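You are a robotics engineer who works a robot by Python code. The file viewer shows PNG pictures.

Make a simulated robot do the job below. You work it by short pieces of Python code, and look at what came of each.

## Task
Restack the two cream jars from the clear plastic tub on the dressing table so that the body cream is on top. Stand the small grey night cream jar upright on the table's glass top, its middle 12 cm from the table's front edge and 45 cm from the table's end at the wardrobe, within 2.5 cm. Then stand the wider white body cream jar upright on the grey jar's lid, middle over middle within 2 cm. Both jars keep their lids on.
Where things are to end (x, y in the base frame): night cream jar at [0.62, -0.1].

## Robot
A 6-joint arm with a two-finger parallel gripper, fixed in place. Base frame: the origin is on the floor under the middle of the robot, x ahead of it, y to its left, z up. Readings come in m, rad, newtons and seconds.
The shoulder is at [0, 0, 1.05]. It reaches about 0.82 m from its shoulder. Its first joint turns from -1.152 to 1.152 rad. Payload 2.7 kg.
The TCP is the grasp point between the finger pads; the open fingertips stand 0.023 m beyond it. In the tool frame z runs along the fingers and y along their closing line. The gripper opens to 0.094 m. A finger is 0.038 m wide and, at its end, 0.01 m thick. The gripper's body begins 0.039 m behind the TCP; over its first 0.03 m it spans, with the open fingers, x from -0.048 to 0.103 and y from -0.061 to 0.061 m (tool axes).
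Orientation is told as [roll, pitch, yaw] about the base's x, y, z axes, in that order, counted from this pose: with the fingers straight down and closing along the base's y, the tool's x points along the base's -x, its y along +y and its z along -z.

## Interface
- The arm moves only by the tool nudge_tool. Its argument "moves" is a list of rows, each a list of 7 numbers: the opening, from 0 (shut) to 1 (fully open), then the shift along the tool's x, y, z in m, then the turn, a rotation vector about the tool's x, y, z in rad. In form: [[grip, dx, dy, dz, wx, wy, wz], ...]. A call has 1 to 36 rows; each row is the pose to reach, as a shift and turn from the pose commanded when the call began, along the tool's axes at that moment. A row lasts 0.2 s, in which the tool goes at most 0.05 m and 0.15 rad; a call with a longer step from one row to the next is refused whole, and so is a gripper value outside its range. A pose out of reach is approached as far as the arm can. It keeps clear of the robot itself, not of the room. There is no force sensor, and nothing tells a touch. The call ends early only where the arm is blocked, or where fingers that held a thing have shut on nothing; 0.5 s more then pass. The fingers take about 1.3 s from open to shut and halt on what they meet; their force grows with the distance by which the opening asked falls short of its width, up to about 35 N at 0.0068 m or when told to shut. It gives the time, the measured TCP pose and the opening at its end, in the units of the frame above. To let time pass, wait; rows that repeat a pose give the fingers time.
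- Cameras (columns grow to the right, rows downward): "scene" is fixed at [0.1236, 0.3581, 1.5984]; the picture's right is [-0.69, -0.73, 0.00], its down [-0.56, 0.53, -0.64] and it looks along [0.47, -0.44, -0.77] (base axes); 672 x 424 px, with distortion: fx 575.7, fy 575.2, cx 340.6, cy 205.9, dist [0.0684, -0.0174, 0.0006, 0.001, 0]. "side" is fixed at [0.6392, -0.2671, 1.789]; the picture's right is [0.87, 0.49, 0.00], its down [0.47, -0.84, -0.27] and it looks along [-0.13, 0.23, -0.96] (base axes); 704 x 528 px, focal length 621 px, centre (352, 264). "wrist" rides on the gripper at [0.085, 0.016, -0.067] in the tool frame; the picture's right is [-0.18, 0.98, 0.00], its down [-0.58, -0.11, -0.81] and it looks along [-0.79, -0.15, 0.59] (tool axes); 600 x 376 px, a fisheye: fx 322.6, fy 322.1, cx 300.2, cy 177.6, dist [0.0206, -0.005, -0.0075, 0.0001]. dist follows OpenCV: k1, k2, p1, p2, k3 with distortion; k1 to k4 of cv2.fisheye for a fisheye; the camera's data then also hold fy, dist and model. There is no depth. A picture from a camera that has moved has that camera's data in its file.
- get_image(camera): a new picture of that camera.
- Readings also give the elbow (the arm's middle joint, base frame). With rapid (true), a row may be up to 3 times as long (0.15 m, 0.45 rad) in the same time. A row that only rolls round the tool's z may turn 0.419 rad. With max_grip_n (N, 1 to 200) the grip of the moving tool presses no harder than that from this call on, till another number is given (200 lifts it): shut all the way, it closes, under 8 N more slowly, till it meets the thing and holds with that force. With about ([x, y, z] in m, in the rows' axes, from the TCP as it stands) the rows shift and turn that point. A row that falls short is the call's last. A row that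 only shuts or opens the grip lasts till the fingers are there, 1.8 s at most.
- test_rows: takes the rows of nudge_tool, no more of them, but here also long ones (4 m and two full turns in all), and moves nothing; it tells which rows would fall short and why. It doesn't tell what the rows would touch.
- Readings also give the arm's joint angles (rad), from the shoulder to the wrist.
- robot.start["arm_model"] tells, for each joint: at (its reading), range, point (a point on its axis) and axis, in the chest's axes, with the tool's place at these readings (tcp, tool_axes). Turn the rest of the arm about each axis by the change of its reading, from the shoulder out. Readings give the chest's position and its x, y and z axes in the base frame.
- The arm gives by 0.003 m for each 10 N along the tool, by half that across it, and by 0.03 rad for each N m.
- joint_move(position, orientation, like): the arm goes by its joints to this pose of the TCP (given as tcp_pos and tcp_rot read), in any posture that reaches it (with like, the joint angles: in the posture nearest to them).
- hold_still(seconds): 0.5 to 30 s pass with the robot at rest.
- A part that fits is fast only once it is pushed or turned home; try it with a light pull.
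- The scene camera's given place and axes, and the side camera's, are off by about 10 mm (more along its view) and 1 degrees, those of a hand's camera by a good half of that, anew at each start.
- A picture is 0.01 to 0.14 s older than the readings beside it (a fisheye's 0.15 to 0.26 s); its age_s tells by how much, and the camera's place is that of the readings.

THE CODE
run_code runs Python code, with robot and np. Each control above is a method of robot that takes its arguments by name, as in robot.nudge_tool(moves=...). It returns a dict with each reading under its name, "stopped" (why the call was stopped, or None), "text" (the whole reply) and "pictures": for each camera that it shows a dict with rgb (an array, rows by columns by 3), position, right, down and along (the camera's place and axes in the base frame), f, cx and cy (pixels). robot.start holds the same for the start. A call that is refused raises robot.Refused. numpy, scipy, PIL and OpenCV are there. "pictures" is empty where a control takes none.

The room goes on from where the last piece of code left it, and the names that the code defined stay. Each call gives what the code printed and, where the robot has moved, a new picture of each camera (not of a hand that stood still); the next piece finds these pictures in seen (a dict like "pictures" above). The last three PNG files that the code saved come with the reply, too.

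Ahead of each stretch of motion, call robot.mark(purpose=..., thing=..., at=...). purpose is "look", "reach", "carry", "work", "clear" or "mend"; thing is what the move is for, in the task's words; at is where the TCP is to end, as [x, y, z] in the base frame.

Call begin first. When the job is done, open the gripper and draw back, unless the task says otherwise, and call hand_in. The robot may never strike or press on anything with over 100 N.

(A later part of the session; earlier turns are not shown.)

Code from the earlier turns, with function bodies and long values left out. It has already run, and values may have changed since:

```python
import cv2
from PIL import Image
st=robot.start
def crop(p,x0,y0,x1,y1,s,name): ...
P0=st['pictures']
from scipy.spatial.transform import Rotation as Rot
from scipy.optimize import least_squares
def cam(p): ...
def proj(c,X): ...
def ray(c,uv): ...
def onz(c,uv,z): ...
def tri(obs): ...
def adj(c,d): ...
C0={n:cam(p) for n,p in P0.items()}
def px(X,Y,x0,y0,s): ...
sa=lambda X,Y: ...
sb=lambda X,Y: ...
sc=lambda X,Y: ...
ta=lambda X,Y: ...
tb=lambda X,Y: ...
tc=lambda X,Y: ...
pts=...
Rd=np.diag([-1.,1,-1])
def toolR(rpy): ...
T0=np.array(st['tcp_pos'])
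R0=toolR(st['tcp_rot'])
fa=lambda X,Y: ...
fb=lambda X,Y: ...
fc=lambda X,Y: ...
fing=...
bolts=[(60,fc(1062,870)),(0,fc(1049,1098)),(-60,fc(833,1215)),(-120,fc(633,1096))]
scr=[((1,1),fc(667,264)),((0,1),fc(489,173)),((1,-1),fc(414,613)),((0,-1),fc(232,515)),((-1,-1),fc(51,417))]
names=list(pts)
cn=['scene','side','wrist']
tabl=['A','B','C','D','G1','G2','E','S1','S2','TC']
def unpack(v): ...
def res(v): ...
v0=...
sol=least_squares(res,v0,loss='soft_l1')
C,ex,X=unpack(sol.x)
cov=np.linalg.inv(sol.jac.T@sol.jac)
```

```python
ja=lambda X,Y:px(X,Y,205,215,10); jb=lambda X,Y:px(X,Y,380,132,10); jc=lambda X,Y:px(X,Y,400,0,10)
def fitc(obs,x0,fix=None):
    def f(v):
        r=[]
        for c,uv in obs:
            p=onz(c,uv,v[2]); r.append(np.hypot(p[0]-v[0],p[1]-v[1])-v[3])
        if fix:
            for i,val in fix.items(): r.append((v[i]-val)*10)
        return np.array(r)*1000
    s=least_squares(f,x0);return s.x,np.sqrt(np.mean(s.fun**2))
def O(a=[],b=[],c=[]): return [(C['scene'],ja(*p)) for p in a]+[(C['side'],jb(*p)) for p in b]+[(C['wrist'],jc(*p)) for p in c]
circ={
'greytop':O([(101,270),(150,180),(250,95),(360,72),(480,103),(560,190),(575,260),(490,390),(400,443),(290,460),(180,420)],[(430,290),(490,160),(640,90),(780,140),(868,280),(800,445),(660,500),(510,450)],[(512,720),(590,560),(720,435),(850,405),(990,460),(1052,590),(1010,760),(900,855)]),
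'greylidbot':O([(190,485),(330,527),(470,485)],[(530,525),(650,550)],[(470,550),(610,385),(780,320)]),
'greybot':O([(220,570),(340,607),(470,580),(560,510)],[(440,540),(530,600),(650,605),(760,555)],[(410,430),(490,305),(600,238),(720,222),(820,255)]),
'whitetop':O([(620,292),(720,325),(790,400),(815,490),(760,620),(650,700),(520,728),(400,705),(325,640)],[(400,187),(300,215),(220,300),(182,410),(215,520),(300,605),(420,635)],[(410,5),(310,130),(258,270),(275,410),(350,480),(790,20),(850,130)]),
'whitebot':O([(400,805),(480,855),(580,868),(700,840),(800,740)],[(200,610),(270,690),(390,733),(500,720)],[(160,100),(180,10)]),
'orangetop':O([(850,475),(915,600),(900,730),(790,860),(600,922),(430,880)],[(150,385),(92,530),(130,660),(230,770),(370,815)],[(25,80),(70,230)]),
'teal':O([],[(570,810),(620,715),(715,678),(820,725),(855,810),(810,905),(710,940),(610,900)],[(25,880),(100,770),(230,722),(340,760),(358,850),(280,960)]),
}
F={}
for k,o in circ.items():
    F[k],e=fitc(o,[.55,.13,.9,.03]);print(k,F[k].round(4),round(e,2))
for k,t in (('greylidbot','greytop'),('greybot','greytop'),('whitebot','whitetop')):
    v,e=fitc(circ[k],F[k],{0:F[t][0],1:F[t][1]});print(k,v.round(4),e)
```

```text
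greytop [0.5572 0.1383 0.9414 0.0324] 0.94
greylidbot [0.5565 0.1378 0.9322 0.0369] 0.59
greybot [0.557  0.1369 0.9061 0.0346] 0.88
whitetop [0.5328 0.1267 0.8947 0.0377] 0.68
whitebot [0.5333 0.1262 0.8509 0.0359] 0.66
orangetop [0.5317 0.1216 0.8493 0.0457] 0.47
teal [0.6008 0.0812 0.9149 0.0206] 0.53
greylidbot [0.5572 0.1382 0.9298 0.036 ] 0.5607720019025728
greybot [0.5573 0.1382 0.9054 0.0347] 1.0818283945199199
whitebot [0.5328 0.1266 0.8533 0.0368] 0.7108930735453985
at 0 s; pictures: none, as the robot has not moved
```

```python
def fitt(obs,x0):
    def f(v):
        n=np.array([v[4],v[5],1.]);n/=np.linalg.norm(n);r=[]
        for c,uv in obs:
            d=ray(c,uv);p=c['t']+d*((v[:3]-c['t'])@n)/(d@n);r.append(np.linalg.norm(p-v[:3])-v[3])
        return np.array(r)*1000
    s=least_squares(f,np.r_[x0,0,0]);return s.x,s.fun
for k,o in circ.items():
    v,r=fitt(o,F[k]);print(k,v.round(4),r.round(1))
def ring(x,y,z,r):
    a=np.linspace(0,2*np.pi,90);return np.c_[x+r*np.cos(a),y+r*np.sin(a),np.full(90,z)]
def over(p,c,box,s,curves,name):
    x0,y0,x1,y1=box
    im=np.array(Image.fromarray(p['rgb'][y0:y1,x0:x1]).resize(((x1-x0)*s,(y1-y0)*s),Image.BICUBIC))
    cols=[(255,0,0),(0,200,0),(0,0,255),(255,0,255),(255,200,0),(0,255,255)]
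    for i,cu in enumerate(curves):
        uv=(proj(c,cu)+.5-[x0,y0])*s
        cv2.polylines(im,[uv.round().astype(np.int32)],False,cols[i%6],1,cv2.LINE_AA)
    Image.fromarray(im).save(name)
cur=[ring(*F[k]) for k in ('greytop','greybot','whitetop','whitebot','orangetop')]
over(P0['scene'],C['scene'],(205,215,305,325),10,cur,'a.png')
over(P0['side'],C['side'],(380,132,480,232),10,cur,'b.png')
over(P0['wrist'],C['wrist'],(400,0,520,100),10,cur,'c.png')
```

```text
greytop [ 5.572e-01  1.382e-01  9.414e-01  3.220e-02 -2.550e-02  4.000e-04] [ 0.1 -1.7 -0.2  0.  -0.2  0.1  1.  -0.2  0.4  0.9  0.   0.1 -1.2 -0.1
 -1.3 -0.6  0.2  1.3  1.1  0.1 -2.6 -0.2  0.4  0.1  0.1  1.7  0.7]
greylidbot [0.5568 0.1352 0.9297 0.0361 0.015  0.1481] [-0.   0.3 -0.3  0.3 -0.2 -0.2  0.1 -0. ]
greybot [0.5558 0.1354 0.9042 0.0341 0.0862 0.0908] [ 0.5  0.1  0.1 -0.9  1.1  1.3 -0.4 -0.4 -1.8  0.3  0.6 -0.  -0.4]
whitetop [0.5326 0.1265 0.8943 0.0377 0.0254 0.0263] [-0.1 -0.1 -0.4  0.2 -0.1 -0.3 -0.3  0.3 -0.  -0.1  0.1 -0.9  0.7  1.
  1.2 -0.2  0.6 -1.6 -1.1  0.6 -0.2  0.5 -0.1]
whitebot [ 0.5342  0.1241  0.8529  0.037  -0.0292  0.167 ] [ 0.2 -0.3 -0.5  0.8  0.1  0.   0.8  0.5 -0.  -1.3 -0.3]
orangetop [0.5311 0.1213 0.8479 0.0454 0.0551 0.0151] [ 0.3 -0.8 -0.3  0.2  0.1 -0.2  0.1  0.7 -0.5  0.   0.   0.7 -0.2]
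teal [ 6.008e-01  8.110e-02  9.153e-01  2.090e-02 -6.000e-04  4.980e-02] [ 0.4 -1.   0.1  0.4  0.  -0.6 -0.   0.8  0.2 -0.6 -0.1  0.7 -0.1 -0.1]
at 0 s; pictures: a.png, b.png, c.png
```

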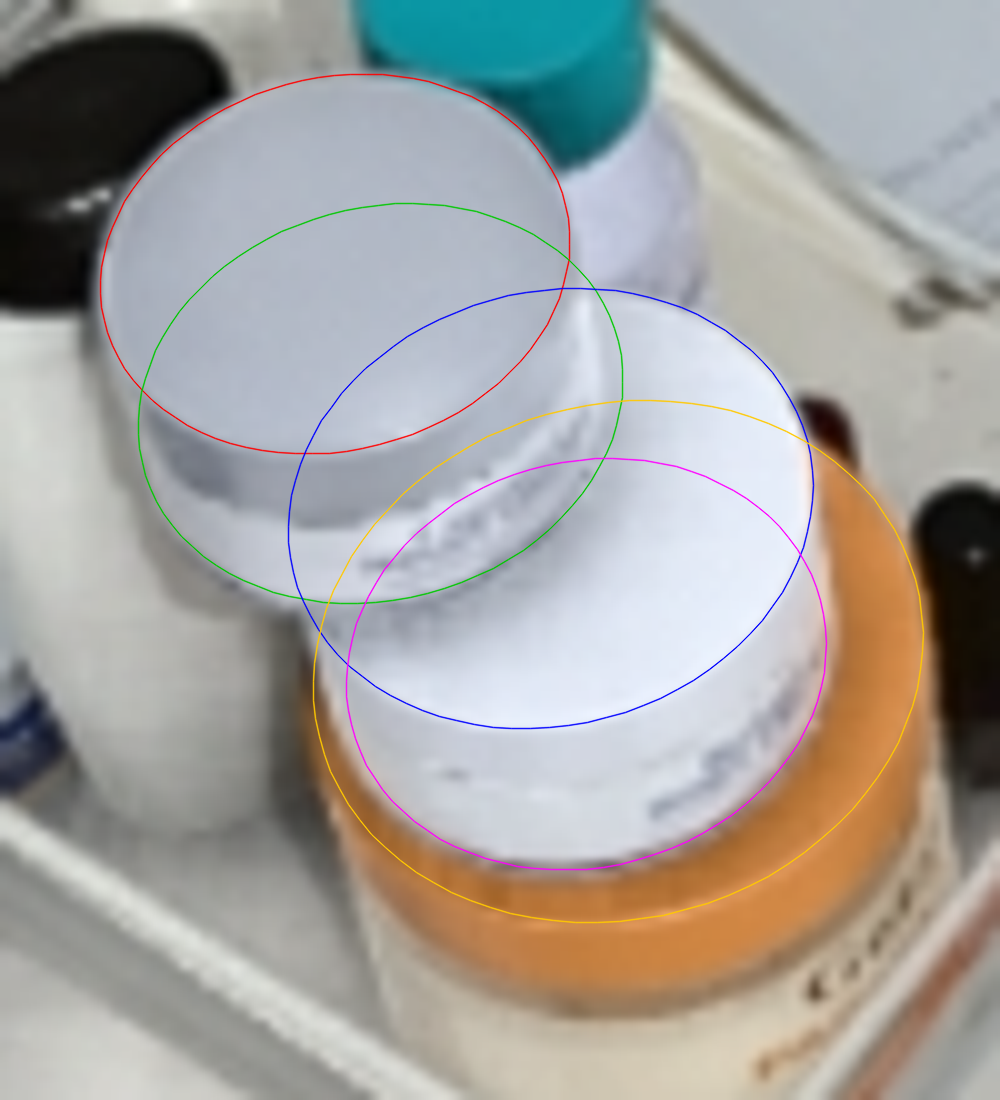

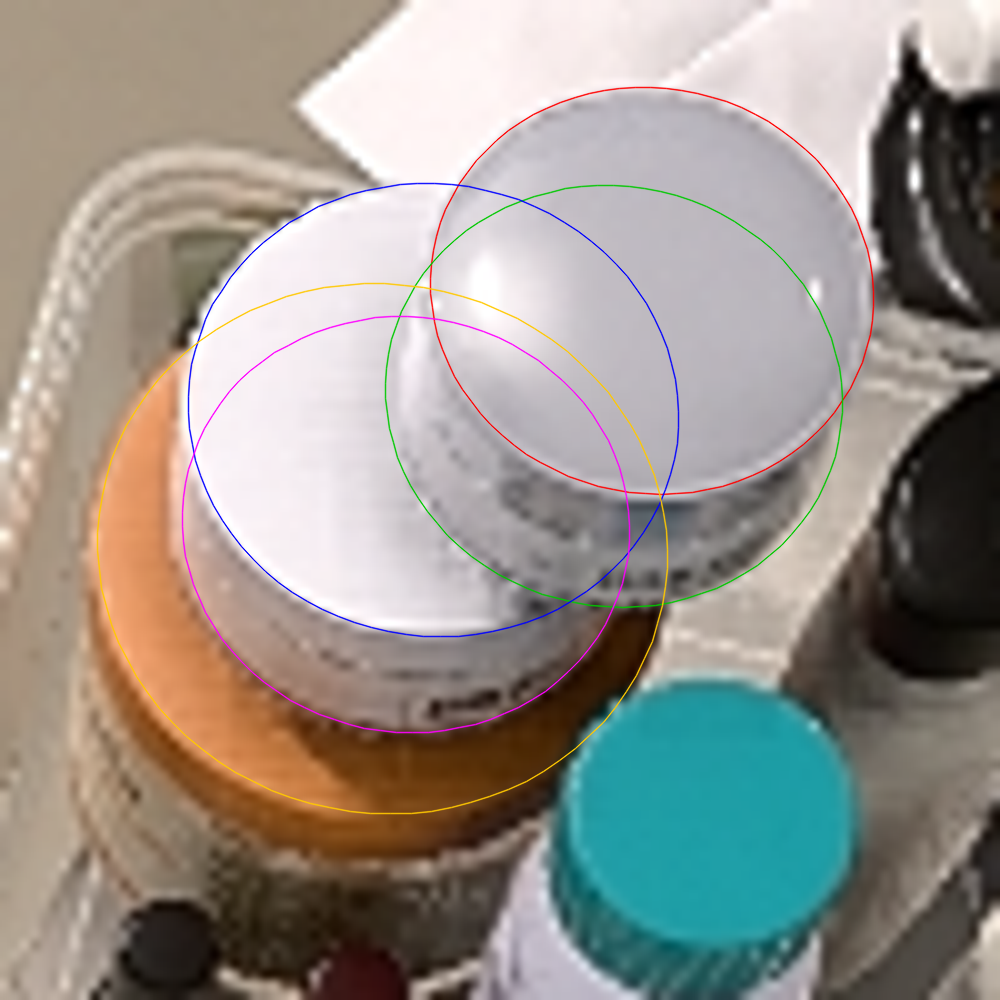

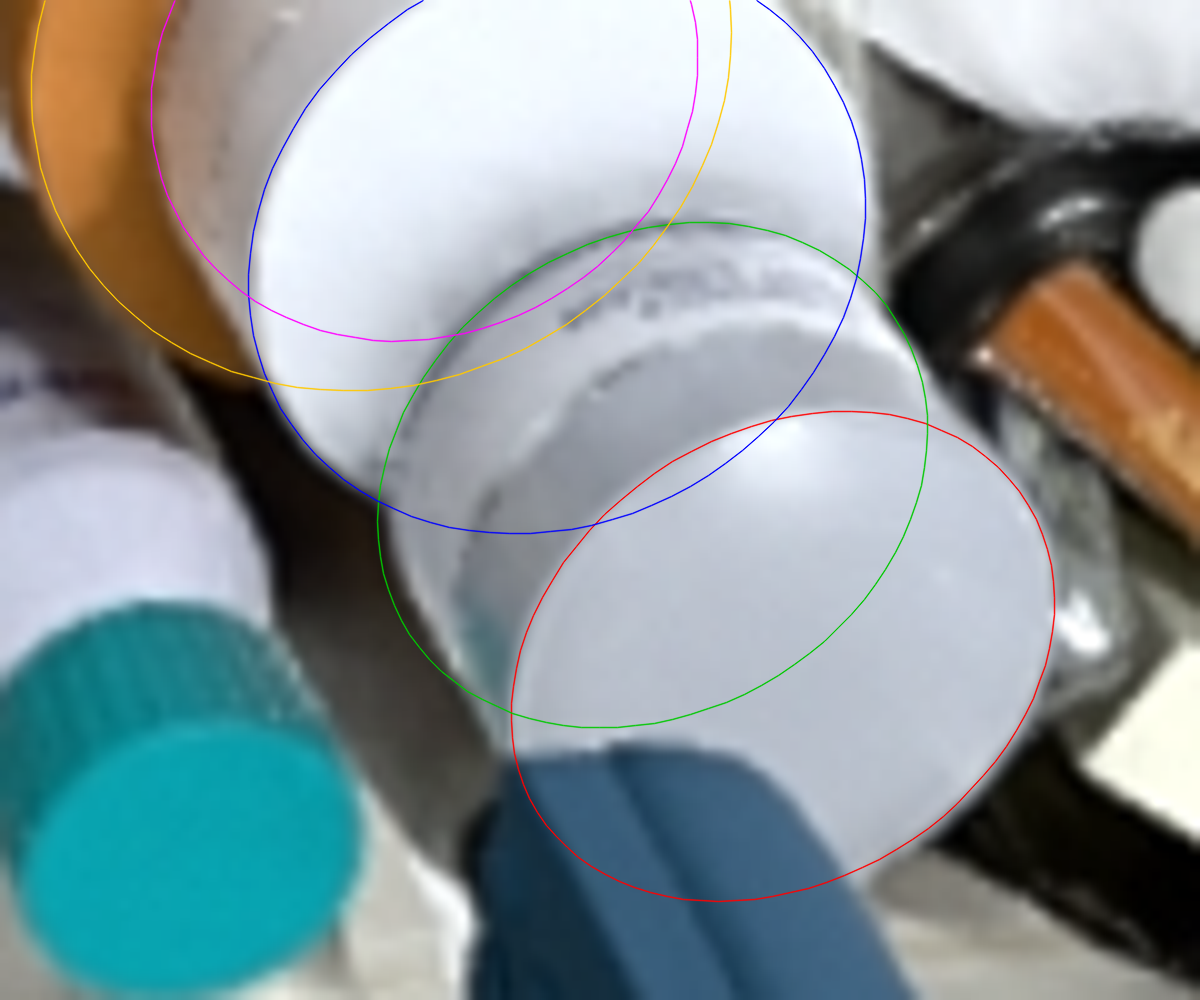

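```python
print('lotion base',onz(C['scene'],(257,153),.748).round(3),'cab',onz(C['scene'],(190,223),.748).round(3),'cloth',onz(C['side'],sb(430,505),.76).round(3),onz(C['side'],sb(625,715),.76).round(3))
print('blackcap',[onz(C['side'],tb(*p),.919)[:2].round(3) for p in [(592,330),(620,270),(675,245),(712,285),(690,340),(625,372)]])
cmd=dict(p=T0.copy(),R=toolR([0,0,0]))
def rows_for(poses):
    return [[float(g)]+list(map(float,cmd['R'].T@(np.array(p)-cmd['p'])))+list(map(float,Rot.from_matrix(cmd['R'].T@toolR([0,0,y])).as_rotvec())) for g,p,y in poses]
def go(poses,**kw):
    r=robot.nudge_tool(moves=rows_for(poses),**kw)
    cmd['p']=np.array(poses[-1][1],float);cmd['R']=toolR([0,0,poses[-1][2]])
    print({k:r[k] for k in('stopped','clock','tcp_pos','tcp_rot','gripper_width')},'aim',cmd['p'].round(4))
    return r
def path(way,n,g0,g1,y0,y1,rad=.04):
    way=[np.array(w,float) for w in way];P=[way[0]]
    for a,b,c in zip(way,way[1:],way[2:]):
        la,lc=np.linalg.norm(a-b),np.linalg.norm(c-b)
        p0=b+(a-b)/la*min(rad,la*.5);p2=b+(c-b)/lc*min(rad,lc*.5)
        P+=[(1-t)**2*p0+2*t*(1-t)*b+t*t*p2 for t in np.linspace(0,1,15)]
    P=np.array(P+[way[-1]]);s=np.r_[0,np.cumsum(np.linalg.norm(np.diff(P,axis=0),axis=1))]
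    out=[]
    for t in np.arange(1,n+1)/n:
        u=.5-.5*np.cos(np.pi*t)
        out.append((g0+(g1-g0)*u,np.array([np.interp(u*s[-1],s,P[:,i]) for i in range(3)]),y0+(y1-y0)*u))
    return out
YAW=-.3
ps=path([cmd['p'],[.557,.138,1.05],[.557,.138,.995]],11,1,1,0,YAW)
print(robot.test_rows(moves=rows_for(ps+[(1,[.557,.138,.925],YAW),(1,[.62,-.1,.98],YAW),(1,[.62,-.1,.775],YAW)]))['text'])
robot.mark(purpose='reach',thing='grey night cream jar',at=[.557,.138,.925])
r1=go(ps)
```

```text
lotion base [ 0.839 -0.084  0.748] cab [0.782 0.116 0.748] cloth [ 0.539 -0.191  0.76 ] [ 0.648 -0.225  0.76 ]
blackcap [array([0.604, 0.13 ]), array([0.603, 0.151]), array([0.613, 0.166]), array([0.629, 0.16 ]), array([0.631, 0.141]), array([0.618, 0.122])]
every row is in reach
{'stopped': None, 'clock': 2.6, 'tcp_pos': [0.5573, 0.1388, 0.9979], 'tcp_rot': [0.002, 0.002, -0.295], 'gripper_width': 0.0939} aim [0.557 0.138 0.995]
at 3 s; pictures: scene, wrist, side
```

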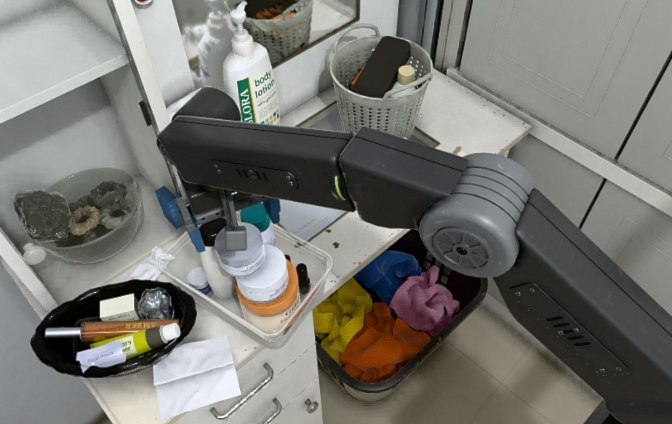

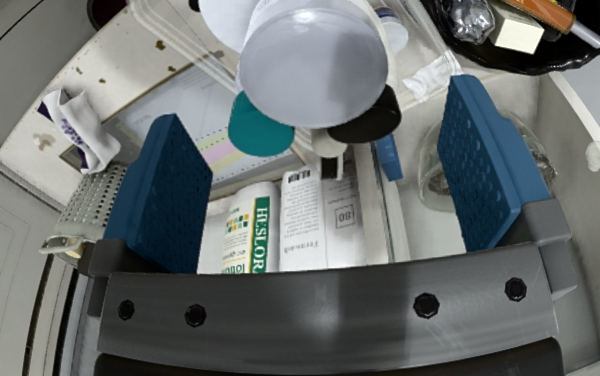

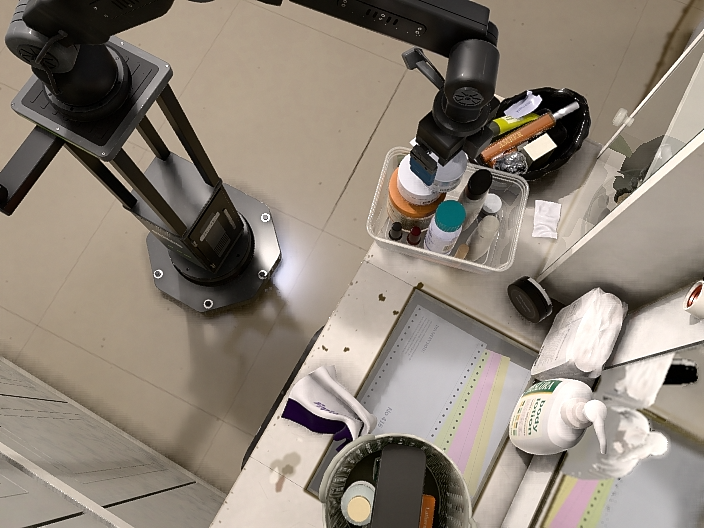

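```python
P1=dict(seen);dw=sol.x[12:18]
cw1=adj(cam(P1['wrist']),dw)
over(P1['wrist'],cw1,(200,0,430,180),5,[ring(*F[k]) for k in('greytop','teal','whitetop')],'a.png')
crop(P1['wrist'],0,0,260,200,5,'b.png')
crop(P1['side'],390,110,490,210,10,'c.png')
print({k:v for k,v in P1['wrist'].items() if k!='rgb'})
```

```text
{'position': array([0.4811, 0.178 , 1.0645]), 'right': array([0.4625, 0.8866, 0.0029]), 'down': array([ 0.5247, -0.2764,  0.8052]), 'along': array([ 0.7146, -0.3709, -0.593 ]), 'f': 322.6, 'cx': 300.2, 'cy': 177.6, 'fy': 322.1, 'dist': array([ 0.0206, -0.005 , -0.0075,  0.0001]), 'model': 'fisheye', 'age_s': 0.201}
at 3 s; pictures: a.png, b.png, c.png
```

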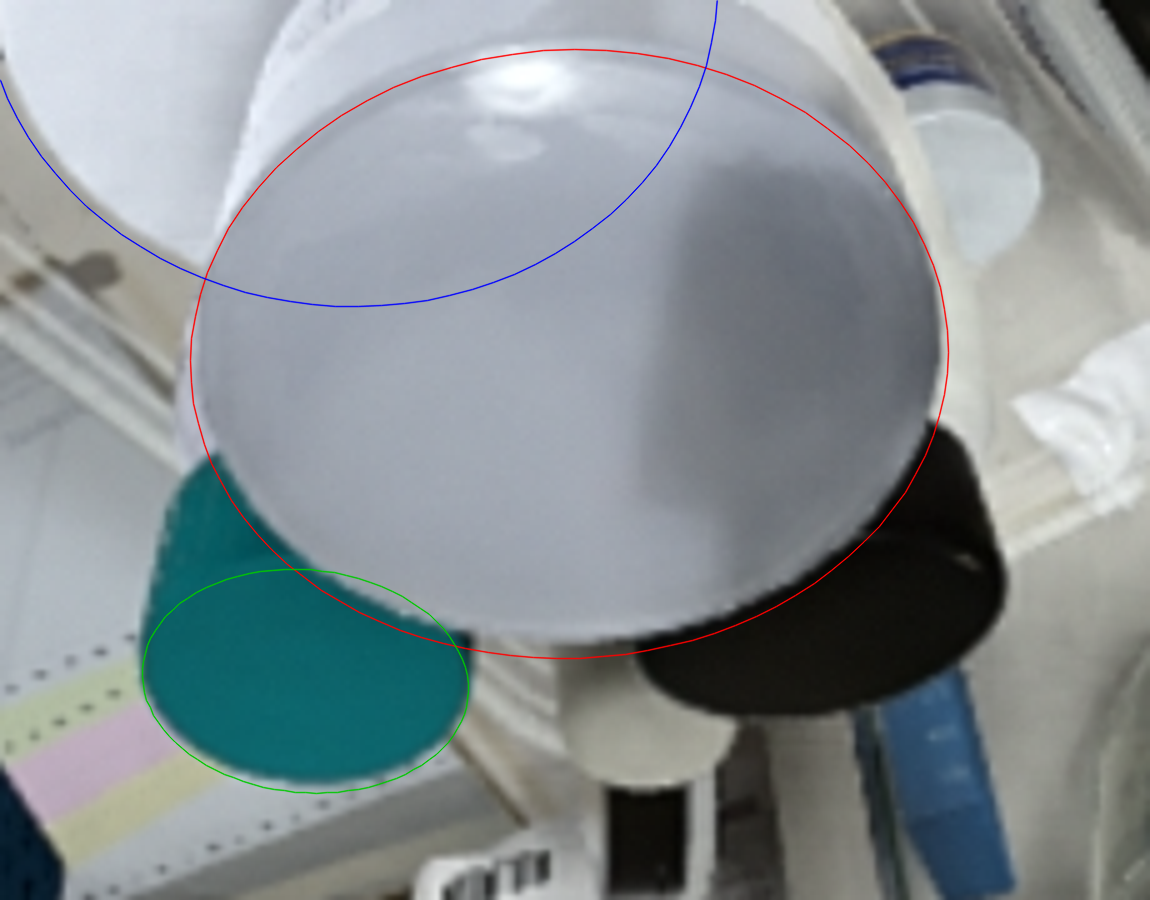

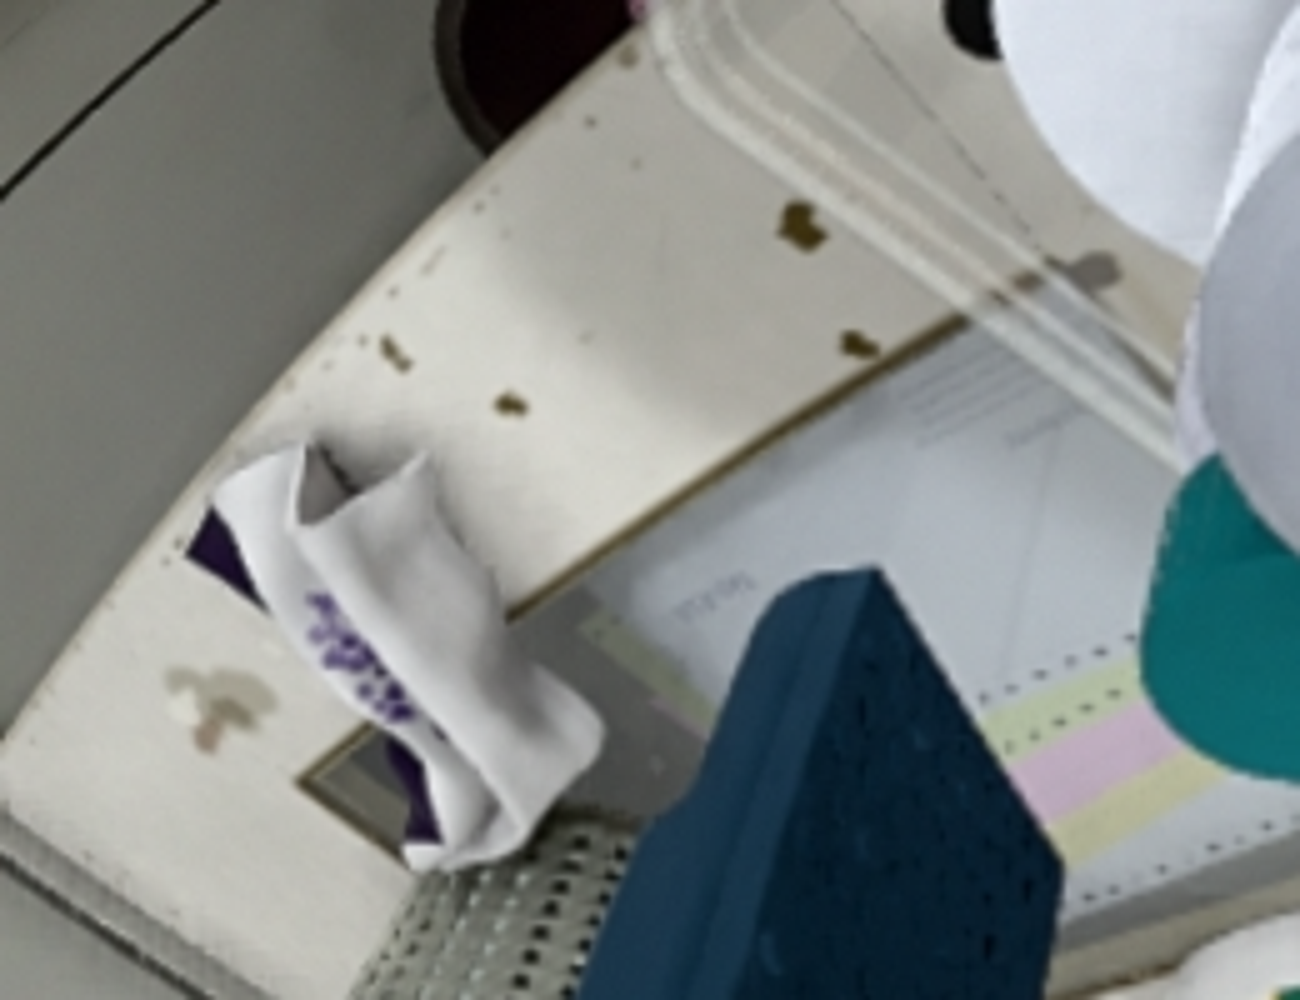

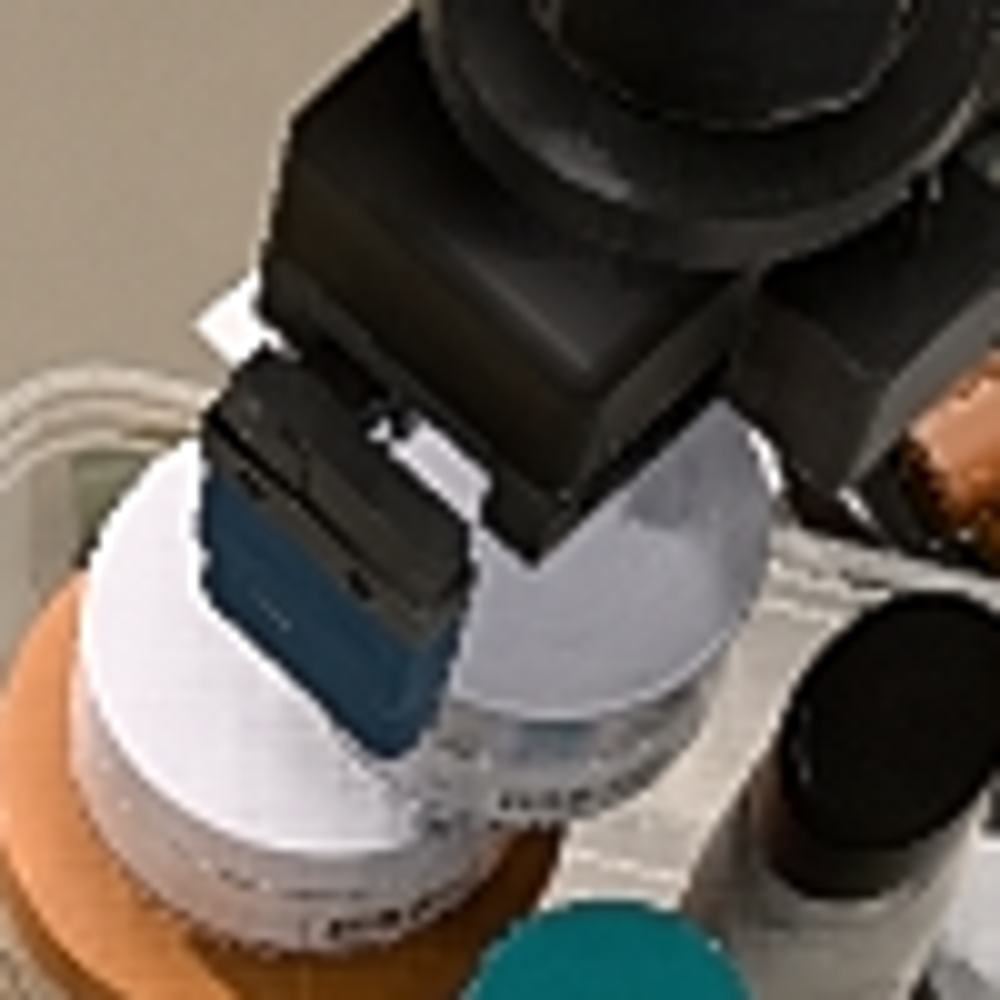

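```python
wb=lambda X,Y:px(X,Y,0,0,5); wa=lambda X,Y:px(X,Y,200,0,5); s1=lambda X,Y:px(X,Y,390,110,10)
for k,uv in dict(A=wb(802,226),B=wb(858,345),C=wb(511,404),D=wb(394,354),G1=wb(296,781),S1=wb(232,712),S2=wb(206,741),E=wb(1099,270),teal=wa(305,670)).items(): pts[k]['w1']=uv
T1=np.array(r1['tcp_pos']);R1=toolR(r1['tcp_rot'])
fing1=[('side',(.019,-.057,.023),s1(205,592)),('side',(-.019,-.057,.023),s1(388,763))]
Cw1=cam(P1['wrist'])
def unpack2(v):
    C,ex,X=unpack(v[:-12])
    C['wrist']=adj(C['wrist'],v[-12:-6]);C['w1']=adj(adj(Cw1,v[12:18]),v[-6:]);return C,ex,X
def res2(v):
    C,(zt,rb,zb,a,b,zp),X=unpack2(v);r=list(v[-12:]/np.tile([.001]*3+[.002]*3,2))
    for i,n in enumerate(cn):
        r+=list(v[6*i:6*i+6]/(np.array([.007,.007,.012,.012,.012,.012])*(0.6 if n=='wrist' else 1)))
    for k,x in zip(names,X):
        for n,uv in pts[k].items(): r+=list((proj(C[n],x)[0]-uv)/0.5)
        if k in tabl: r.append((x[2]-zt)/.0007)
    for n,q,uv in fing: r+=list((proj(C[n],T0+R0@np.array(q))[0]-uv)/(2.5 if n=='wrist' else 1.2))
    for n,q,uv in fing1: r+=list((proj(C[n],T1+R1@np.array(q))[0]-uv)/1.2)
    for an,uv in bolts: r+=list((proj(C['side'],[rb*np.cos(np.radians(an)),rb*np.sin(np.radians(an)),zb])[0]-uv)/.6)
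    r.append((zb-.025)/.01)
    for (i,j),uv in scr: r+=list((proj(C['side'],[a*i,b*j,zp])[0]-uv)/.6)
    return np.array(r)
sol2=least_squares(res2,np.r_[sol.x,np.zeros(12)],loss='soft_l1')
Cold=C
C,ex,X=unpack2(sol2.x);dw=sol2.x[12:18]
print(sol2.cost,sol2.x[:18].reshape(3,6).round(4),ex.round(4),sol2.x[-12:].round(4))
for k,x in zip(names,X): print(k,x.round(4),[ (proj(C[n],x)[0]-uv).round(1) for n,uv in pts[k].items()])
print(np.sqrt(np.diag(np.linalg.inv(sol2.jac.T@sol2.jac)))[18])
idn={id(Cold[n]):n for n in cn}
circ2={k:[(C[idn[id(c)]],uv) for c,uv in o] for k,o in circ.items()}
circ2['greytop']+=[(C['w1'],wa(*p)) for p in [(195,340),(220,452),(320,570),(470,632),(570,642),(700,620),(850,540),(930,420),(940,330),(880,175),(570,42),(300,135)]]*2
circ2['whitetop']+=[(C['w1'],wb(*p)) for p in [(995,10),(1020,105),(1090,200),(1190,260)]]
for k,o in circ2.items():
    F[k],e=fitc(o,F[k]);print(k,F[k].round(4),round(e,2))
```

```text
25.204546478374866 [[ 0.0139  0.0054 -0.0001 -0.0174 -0.0119  0.0056]
 [-0.0053 -0.0028  0.0093 -0.0013 -0.0046 -0.0022]
 [-0.0059 -0.006   0.0071 -0.0093  0.0043 -0.0006]] [0.7473 0.1751 0.0307 0.0874 0.088  0.9021] [-0.0004 -0.0009  0.0005 -0.0002  0.0002  0.0007  0.0002  0.0005 -0.0004
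 -0.0002  0.0001 -0.0007]
A [ 0.5615 -0.0452  0.7474] [array([-0.1, -0.2]), array([-0.1,  0.1]), array([-0.1, -0. ]), array([ 0.1, -0.2])]
B [ 0.5943 -0.0566  0.7473] [array([0.5, 0. ]), array([-0.1, -0. ]), array([0. , 0.4]), array([ 0.2, -0.2])]
C [ 0.552  -0.1512  0.7473] [array([0.1, 0.1]), array([-0.1,  0.1]), array([0.2, 0.2]), array([-0., -0.])]
D [ 0.5195 -0.1674  0.7473] [array([0., 0.]), array([0.1, 0. ]), array([-0.1, -0. ])]
G1 [ 0.6015 -0.3756  0.7473] [array([-0.3,  0.1]), array([-0.1,  0. ]), array([-0.2, -0.3]), array([0.1, 0.2])]
G2 [ 6.020e-01 -7.000e-04  7.471e-01] [array([-0.4,  0. ]), array([0.2, 0.3])]
E [0.6089 0.0056 0.7474] [array([ 0. , -0.2]), array([0.2, 0.3]), array([ 0.2, -0.2]), array([-0.1, -0.2])]
S1 [ 0.5642 -0.3623  0.7475] [array([0.2, 0.1]), array([0.1, 0.3]), array([ 0.4, -0.2]), array([-0.1, -0. ])]
S2 [ 0.566  -0.3935  0.7466] [array([ 0.1, -0.2]), array([-0. , -0.5]), array([-0.1,  0.2]), array([-0. ,  0.4])]
TC [ 0.502  -0.5499  0.7472] [array([-0.3, -0. ]), array([-0.3, -0.1])]
teal [0.6013 0.0816 0.914 ] [array([0. , 0.4]), array([0.1, 0.2]), array([ 0.2, -0.2]), array([-0. ,  0.2])]
grey [0.5575 0.1392 0.939 ] [array([-0.1, -0.1]), array([-0., -0.]), array([-0. , -0.1])]
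wb [0.6595 0.106  0.8891] [array([ 0.1, -0.3]), array([ 0.3, -0.1]), array([ 0.1, -0.3])]
red [0.5601 0.0639 0.8203] [array([-0.5,  0.4]), array([-1.2, -0.1]), array([-0.3,  0.7])]
blk [0.5306 0.0572 0.8177] [array([-0., -0.]), array([-0.,  0.])]
blkcap [0.6169 0.1456 0.9193] [array([-0., -0.]), array([-0.,  0.])]
0.002884876146499532
greytop [0.5576 0.1392 0.9414 0.0325] 0.7
greylidbot [0.5568 0.1388 0.932  0.037 ] 0.6
greybot [0.5573 0.138  0.906  0.0347] 0.86
whitetop [0.5331 0.1276 0.8947 0.0378] 0.62
whitebot [0.5336 0.1271 0.8505 0.0359] 0.63
orangetop [0.532  0.1225 0.8492 0.0459] 0.47
teal [0.6014 0.0821 0.9148 0.0207] 0.53
at 3 s; pictures: none, as the robot has not moved
```

```python
cmd['p']=cmd['p']+np.array([.0004,.0005,.0025])
G=np.array([.5575,.139,.926])
robot.mark(purpose='reach',thing='grey night cream jar',at=G.tolist())
ps=path([cmd['p'],G],7,1,1,YAW,YAW)+[(0,G,YAW)]
r2=go(ps,max_grip_n=20)
```

```text
{'stopped': None, 'clock': 6.9, 'tcp_pos': [0.5578, 0.1394, 0.9254], 'tcp_rot': [0.005, 0.002, -0.3], 'gripper_width': 0.065} aim [0.5575 0.139  0.926 ]
at 7 s; pictures: scene, wrist, side
```

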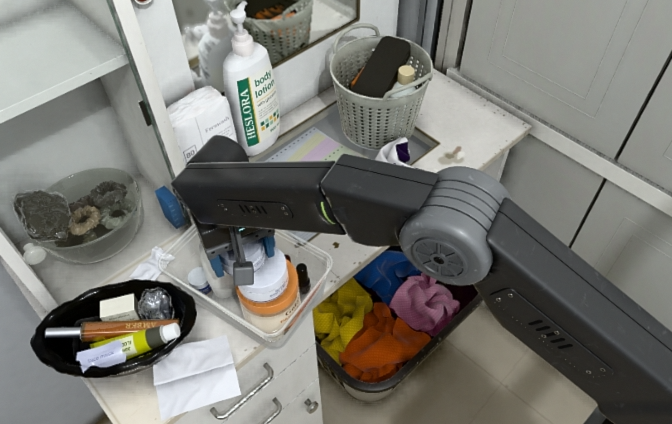

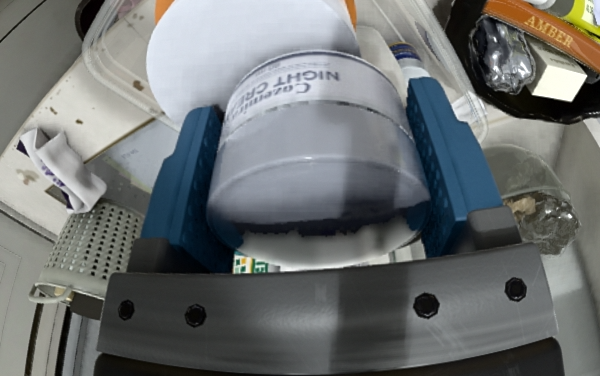

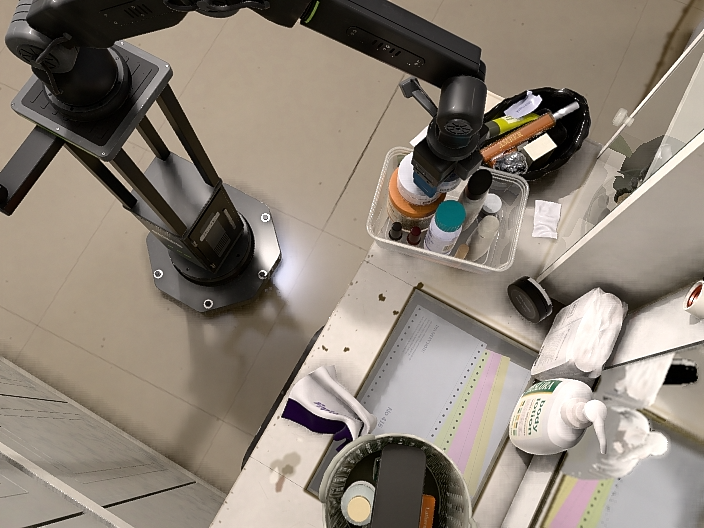

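```python
P2=dict(seen)
robot.mark(purpose='carry',thing='grey night cream jar',at=[.62,-.1,.778])
ps=path([G,[G[0],G[1],.995],[.62,-.1,.98],[.62,-.1,.797]],24,0,0,YAW,YAW,rad=.07)
print(max(np.linalg.norm(a[1]-b[1]) for a,b in zip(ps,ps[1:])))
r3=go(ps)
```

```text
0.02975020483809335
{'stopped': None, 'clock': 12.0, 'tcp_pos': [0.62, -0.0996, 0.7972], 'tcp_rot': [0.005, 0.002, -0.3], 'gripper_width': 0.065} aim [ 0.62  -0.1    0.797]
at 12 s; pictures: scene, wrist, side
```

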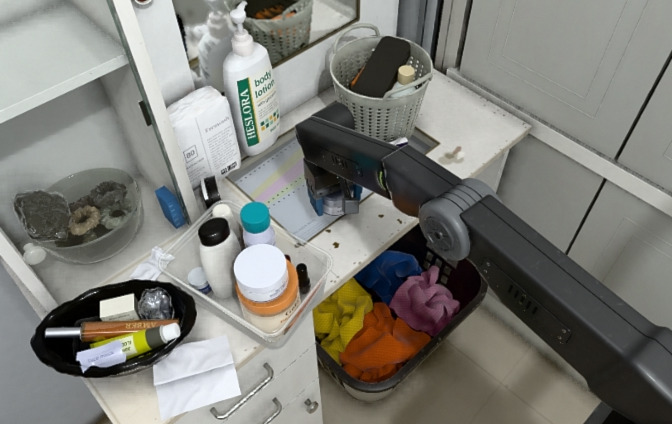

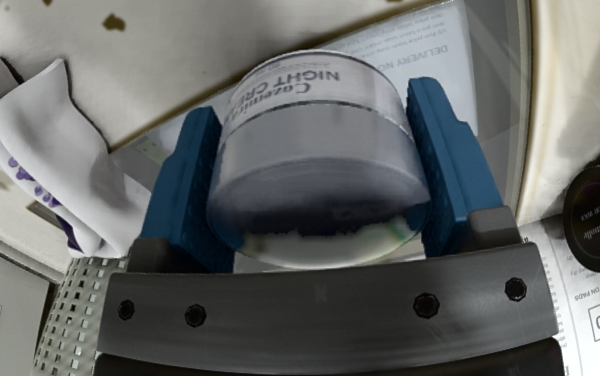

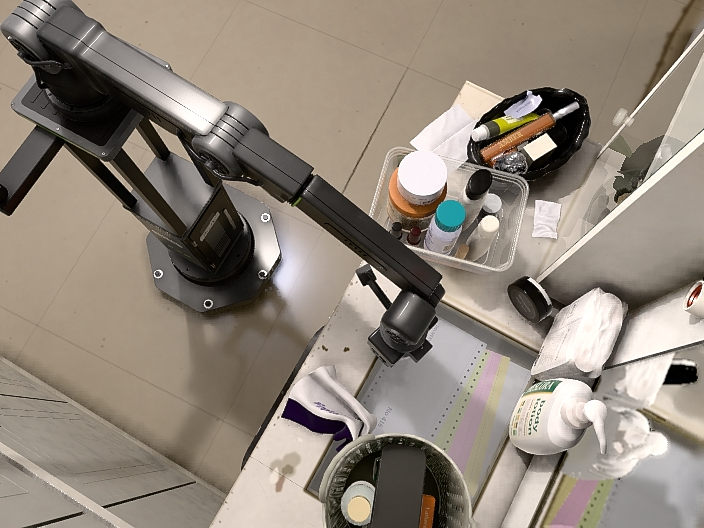

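```python
P3=dict(seen);cw3=adj(cam(P3['wrist']),dw)
Xd=dict(zip(names,X))
def blob(p,x0,y0,x1,y1):
    g=p['rgb'][y0:y1,x0:x1].astype(float).mean(2);w=np.clip(np.median(g)-25-g,0,None);yy,xx=np.mgrid[y0:y1,x0:x1];return (w*xx).sum()/w.sum(),(w*yy).sum()/w.sum()
for k,b in (('C',(95,5,135,40)),('D',(0,12,35,40))):
    uv=blob(P3['wrist'],*b);print(k,uv,proj(cw3,Xd[k]),tri([(cw3,uv),(C['side'],pts[k]['side'])]),tri([(cw3,uv),(C['wrist'],pts[k].get('wrist',sc(757,5)))]))
over(P3['wrist'],cw3,(60,0,560,280),3,[np.c_[np.full(50,.602),np.linspace(-.3,0,50),np.full(50,.7473)],np.c_[np.linspace(.602,.8,50),np.full(50,-.0007),np.full(50,.7473)],ring(.62,-.0996,.7972-.0307,.031),ring(.62,-.0996,.7972+.016,.0325)],'a.png')
over(P3['scene'],C['scene'],(205,215,305,325),8,[ring(*F['whitetop'])],'b.png')
over(P3['side'],C['side'],(380,132,480,232),8,[ring(*F['whitetop'])],'c.png')
```

```text
C (np.float64(113.71521170745878), np.float64(22.954789745079523)) [[110.61272058  20.95486582]] [ 0.55276558 -0.15086667  0.74731336] [ 0.5532602  -0.15246823  0.74446564]
code14:5: RuntimeWarning: invalid value encountered in scalar divide
  g=p['rgb'][y0:y1,x0:x1].astype(float).mean(2);w=np.clip(np.median(g)-25-g,0,None);yy,xx=np.mgrid[y0:y1,x0:x1];return (w*xx).sum()/w.sum(),(w*yy).sum()/w.sum()
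D (np.float64(nan), np.float64(nan)) [[38.33715505 -7.84928651]] [ 0.49965751 -0.14001758  0.7919503 ] [ 0.48983871 -0.12325785  0.81323492]
at 12 s; pictures: a.png, b.png, c.png
```

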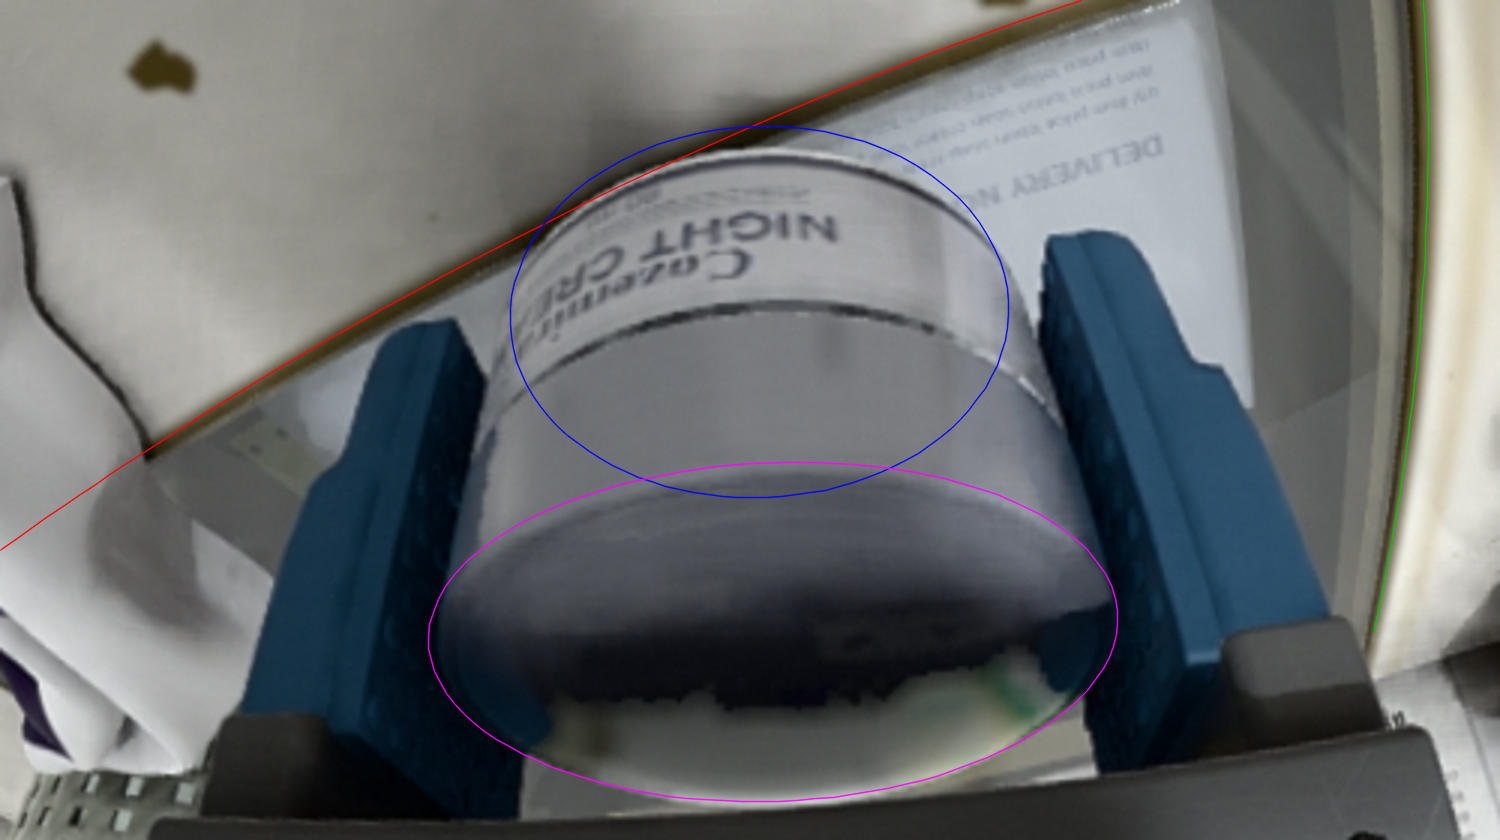

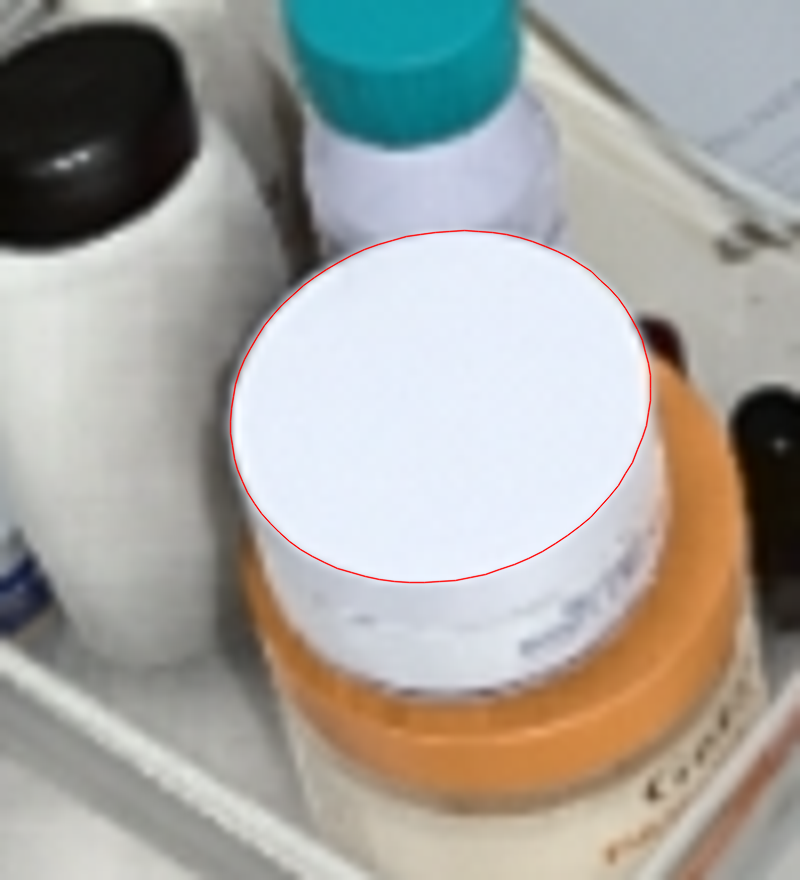

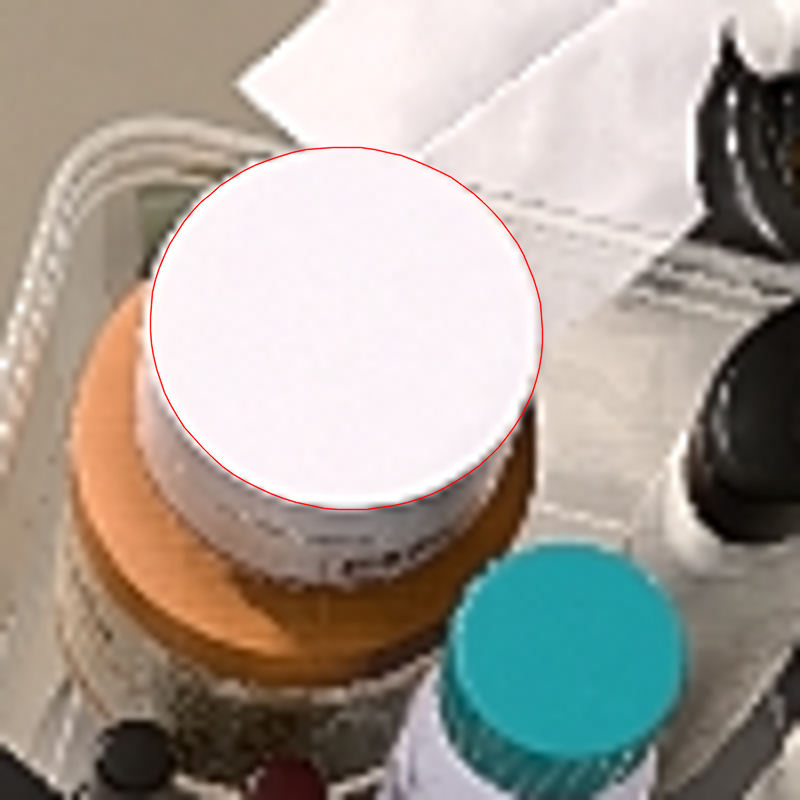

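```python
PL=np.array([.621,-.1,.776])
robot.mark(purpose='carry',thing='grey night cream jar',at=PL.tolist())
r4=go(path([cmd['p'],PL],5,0,0,YAW,YAW))
```

```text
{'stopped': None, 'clock': 13.4, 'tcp_pos': [0.6218, -0.1008, 0.7785], 'tcp_rot': [0.005, 0.0, -0.3], 'gripper_width': 0.065} aim [ 0.621 -0.1    0.776]
at 13 s; pictures: scene, wrist, side
```

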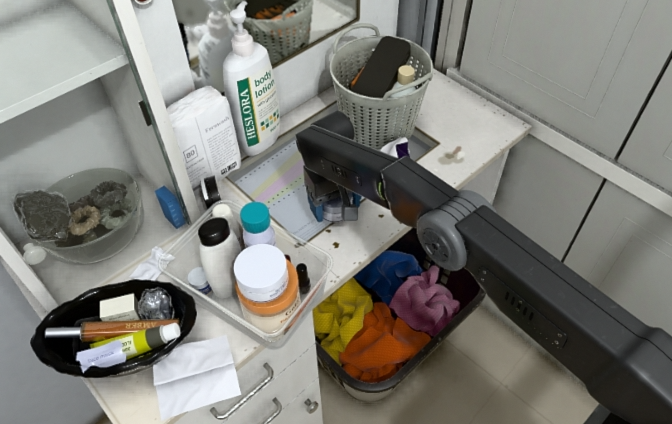

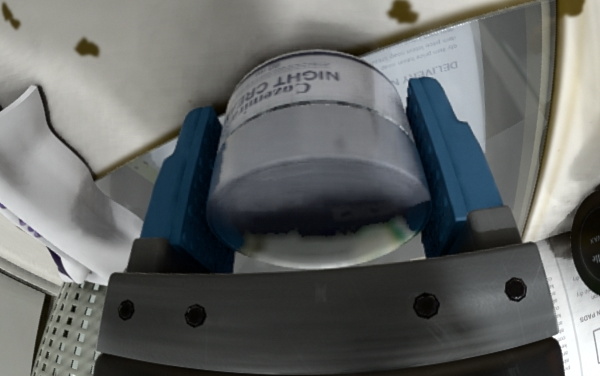

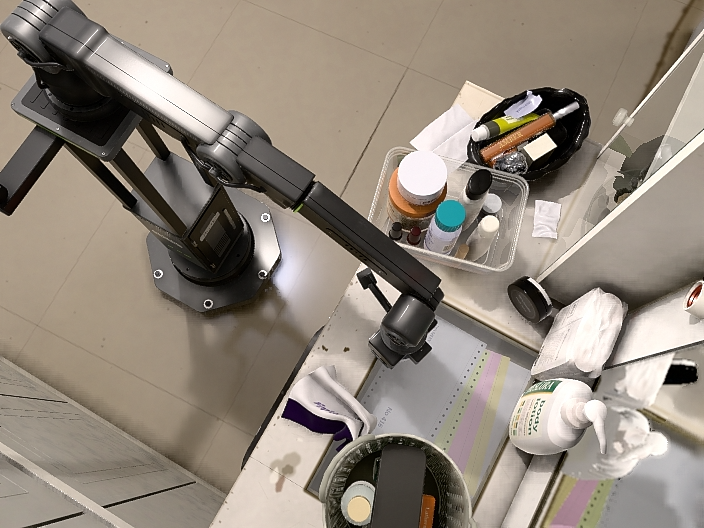

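```python
robot.mark(purpose='clear',thing='grey night cream jar',at=PL.tolist())
r=go([(1,PL,YAW)])
assert r['gripper_width']>.09
W=np.array([.533,.1272,.881])
robot.mark(purpose='reach',thing='white body cream jar',at=W.tolist())
ps=path([PL,[PL[0],PL[1],.98],[W[0],W[1],.99],[W[0],W[1],.945]],19,1,1,YAW,YAW,rad=.08)
print(max(np.linalg.norm(a[1]-b[1]) for a,b in zip(ps,ps[1:])))
r5=go(ps)
```

```text
{'stopped': None, 'clock': 14.1, 'tcp_pos': [0.6218, -0.1009, 0.7754], 'tcp_rot': [0.005, 0.002, -0.3], 'gripper_width': 0.0942} aim [ 0.621 -0.1    0.776]
0.036853095982671225
{'stopped': None, 'clock': 18.2, 'tcp_pos': [0.533, 0.1284, 0.9442], 'tcp_rot': [0.005, 0.002, -0.3], 'gripper_width': 0.0942} aim [0.533  0.1272 0.945 ]
at 18 s; pictures: scene, wrist, side
```

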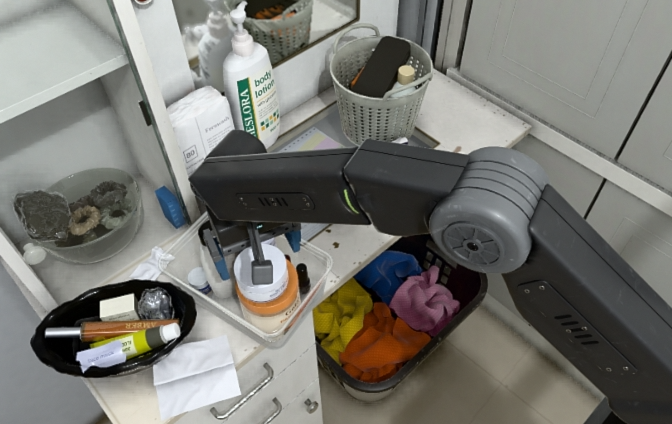

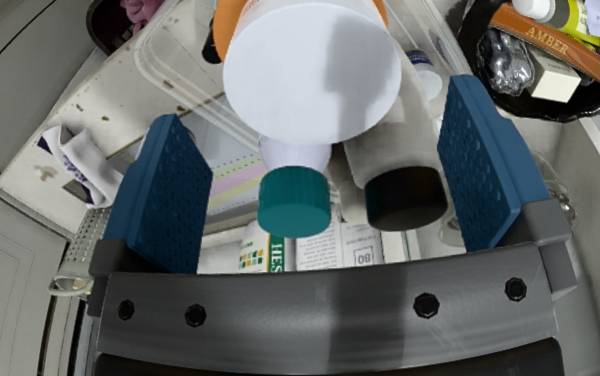

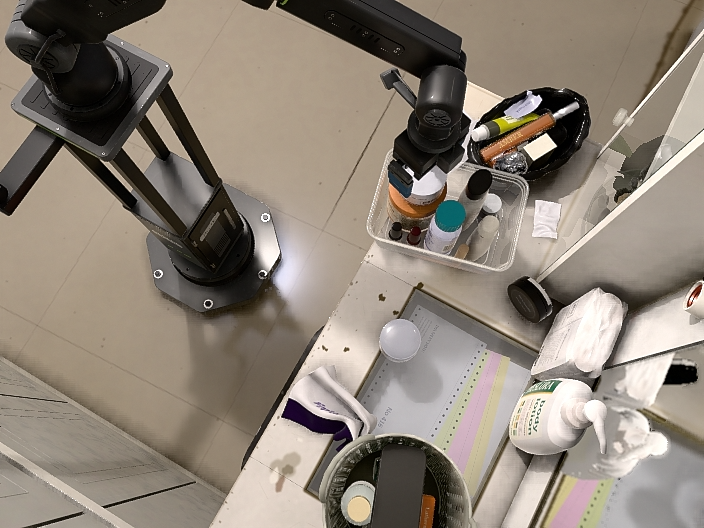

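```python
P5=dict(seen);cw5=adj(cam(P5['wrist']),dw)
over(P5['wrist'],cw5,(190,0,460,250),4,[ring(*F[k]) for k in('whitetop','teal','orangetop')],'a.png')
over(P5['side'],C['side'],(360,300,440,380),10,[ring(.6217,-.1008,.7945,.0325)],'b.png')
```

```text
at 18 s; pictures: a.png, b.png
```

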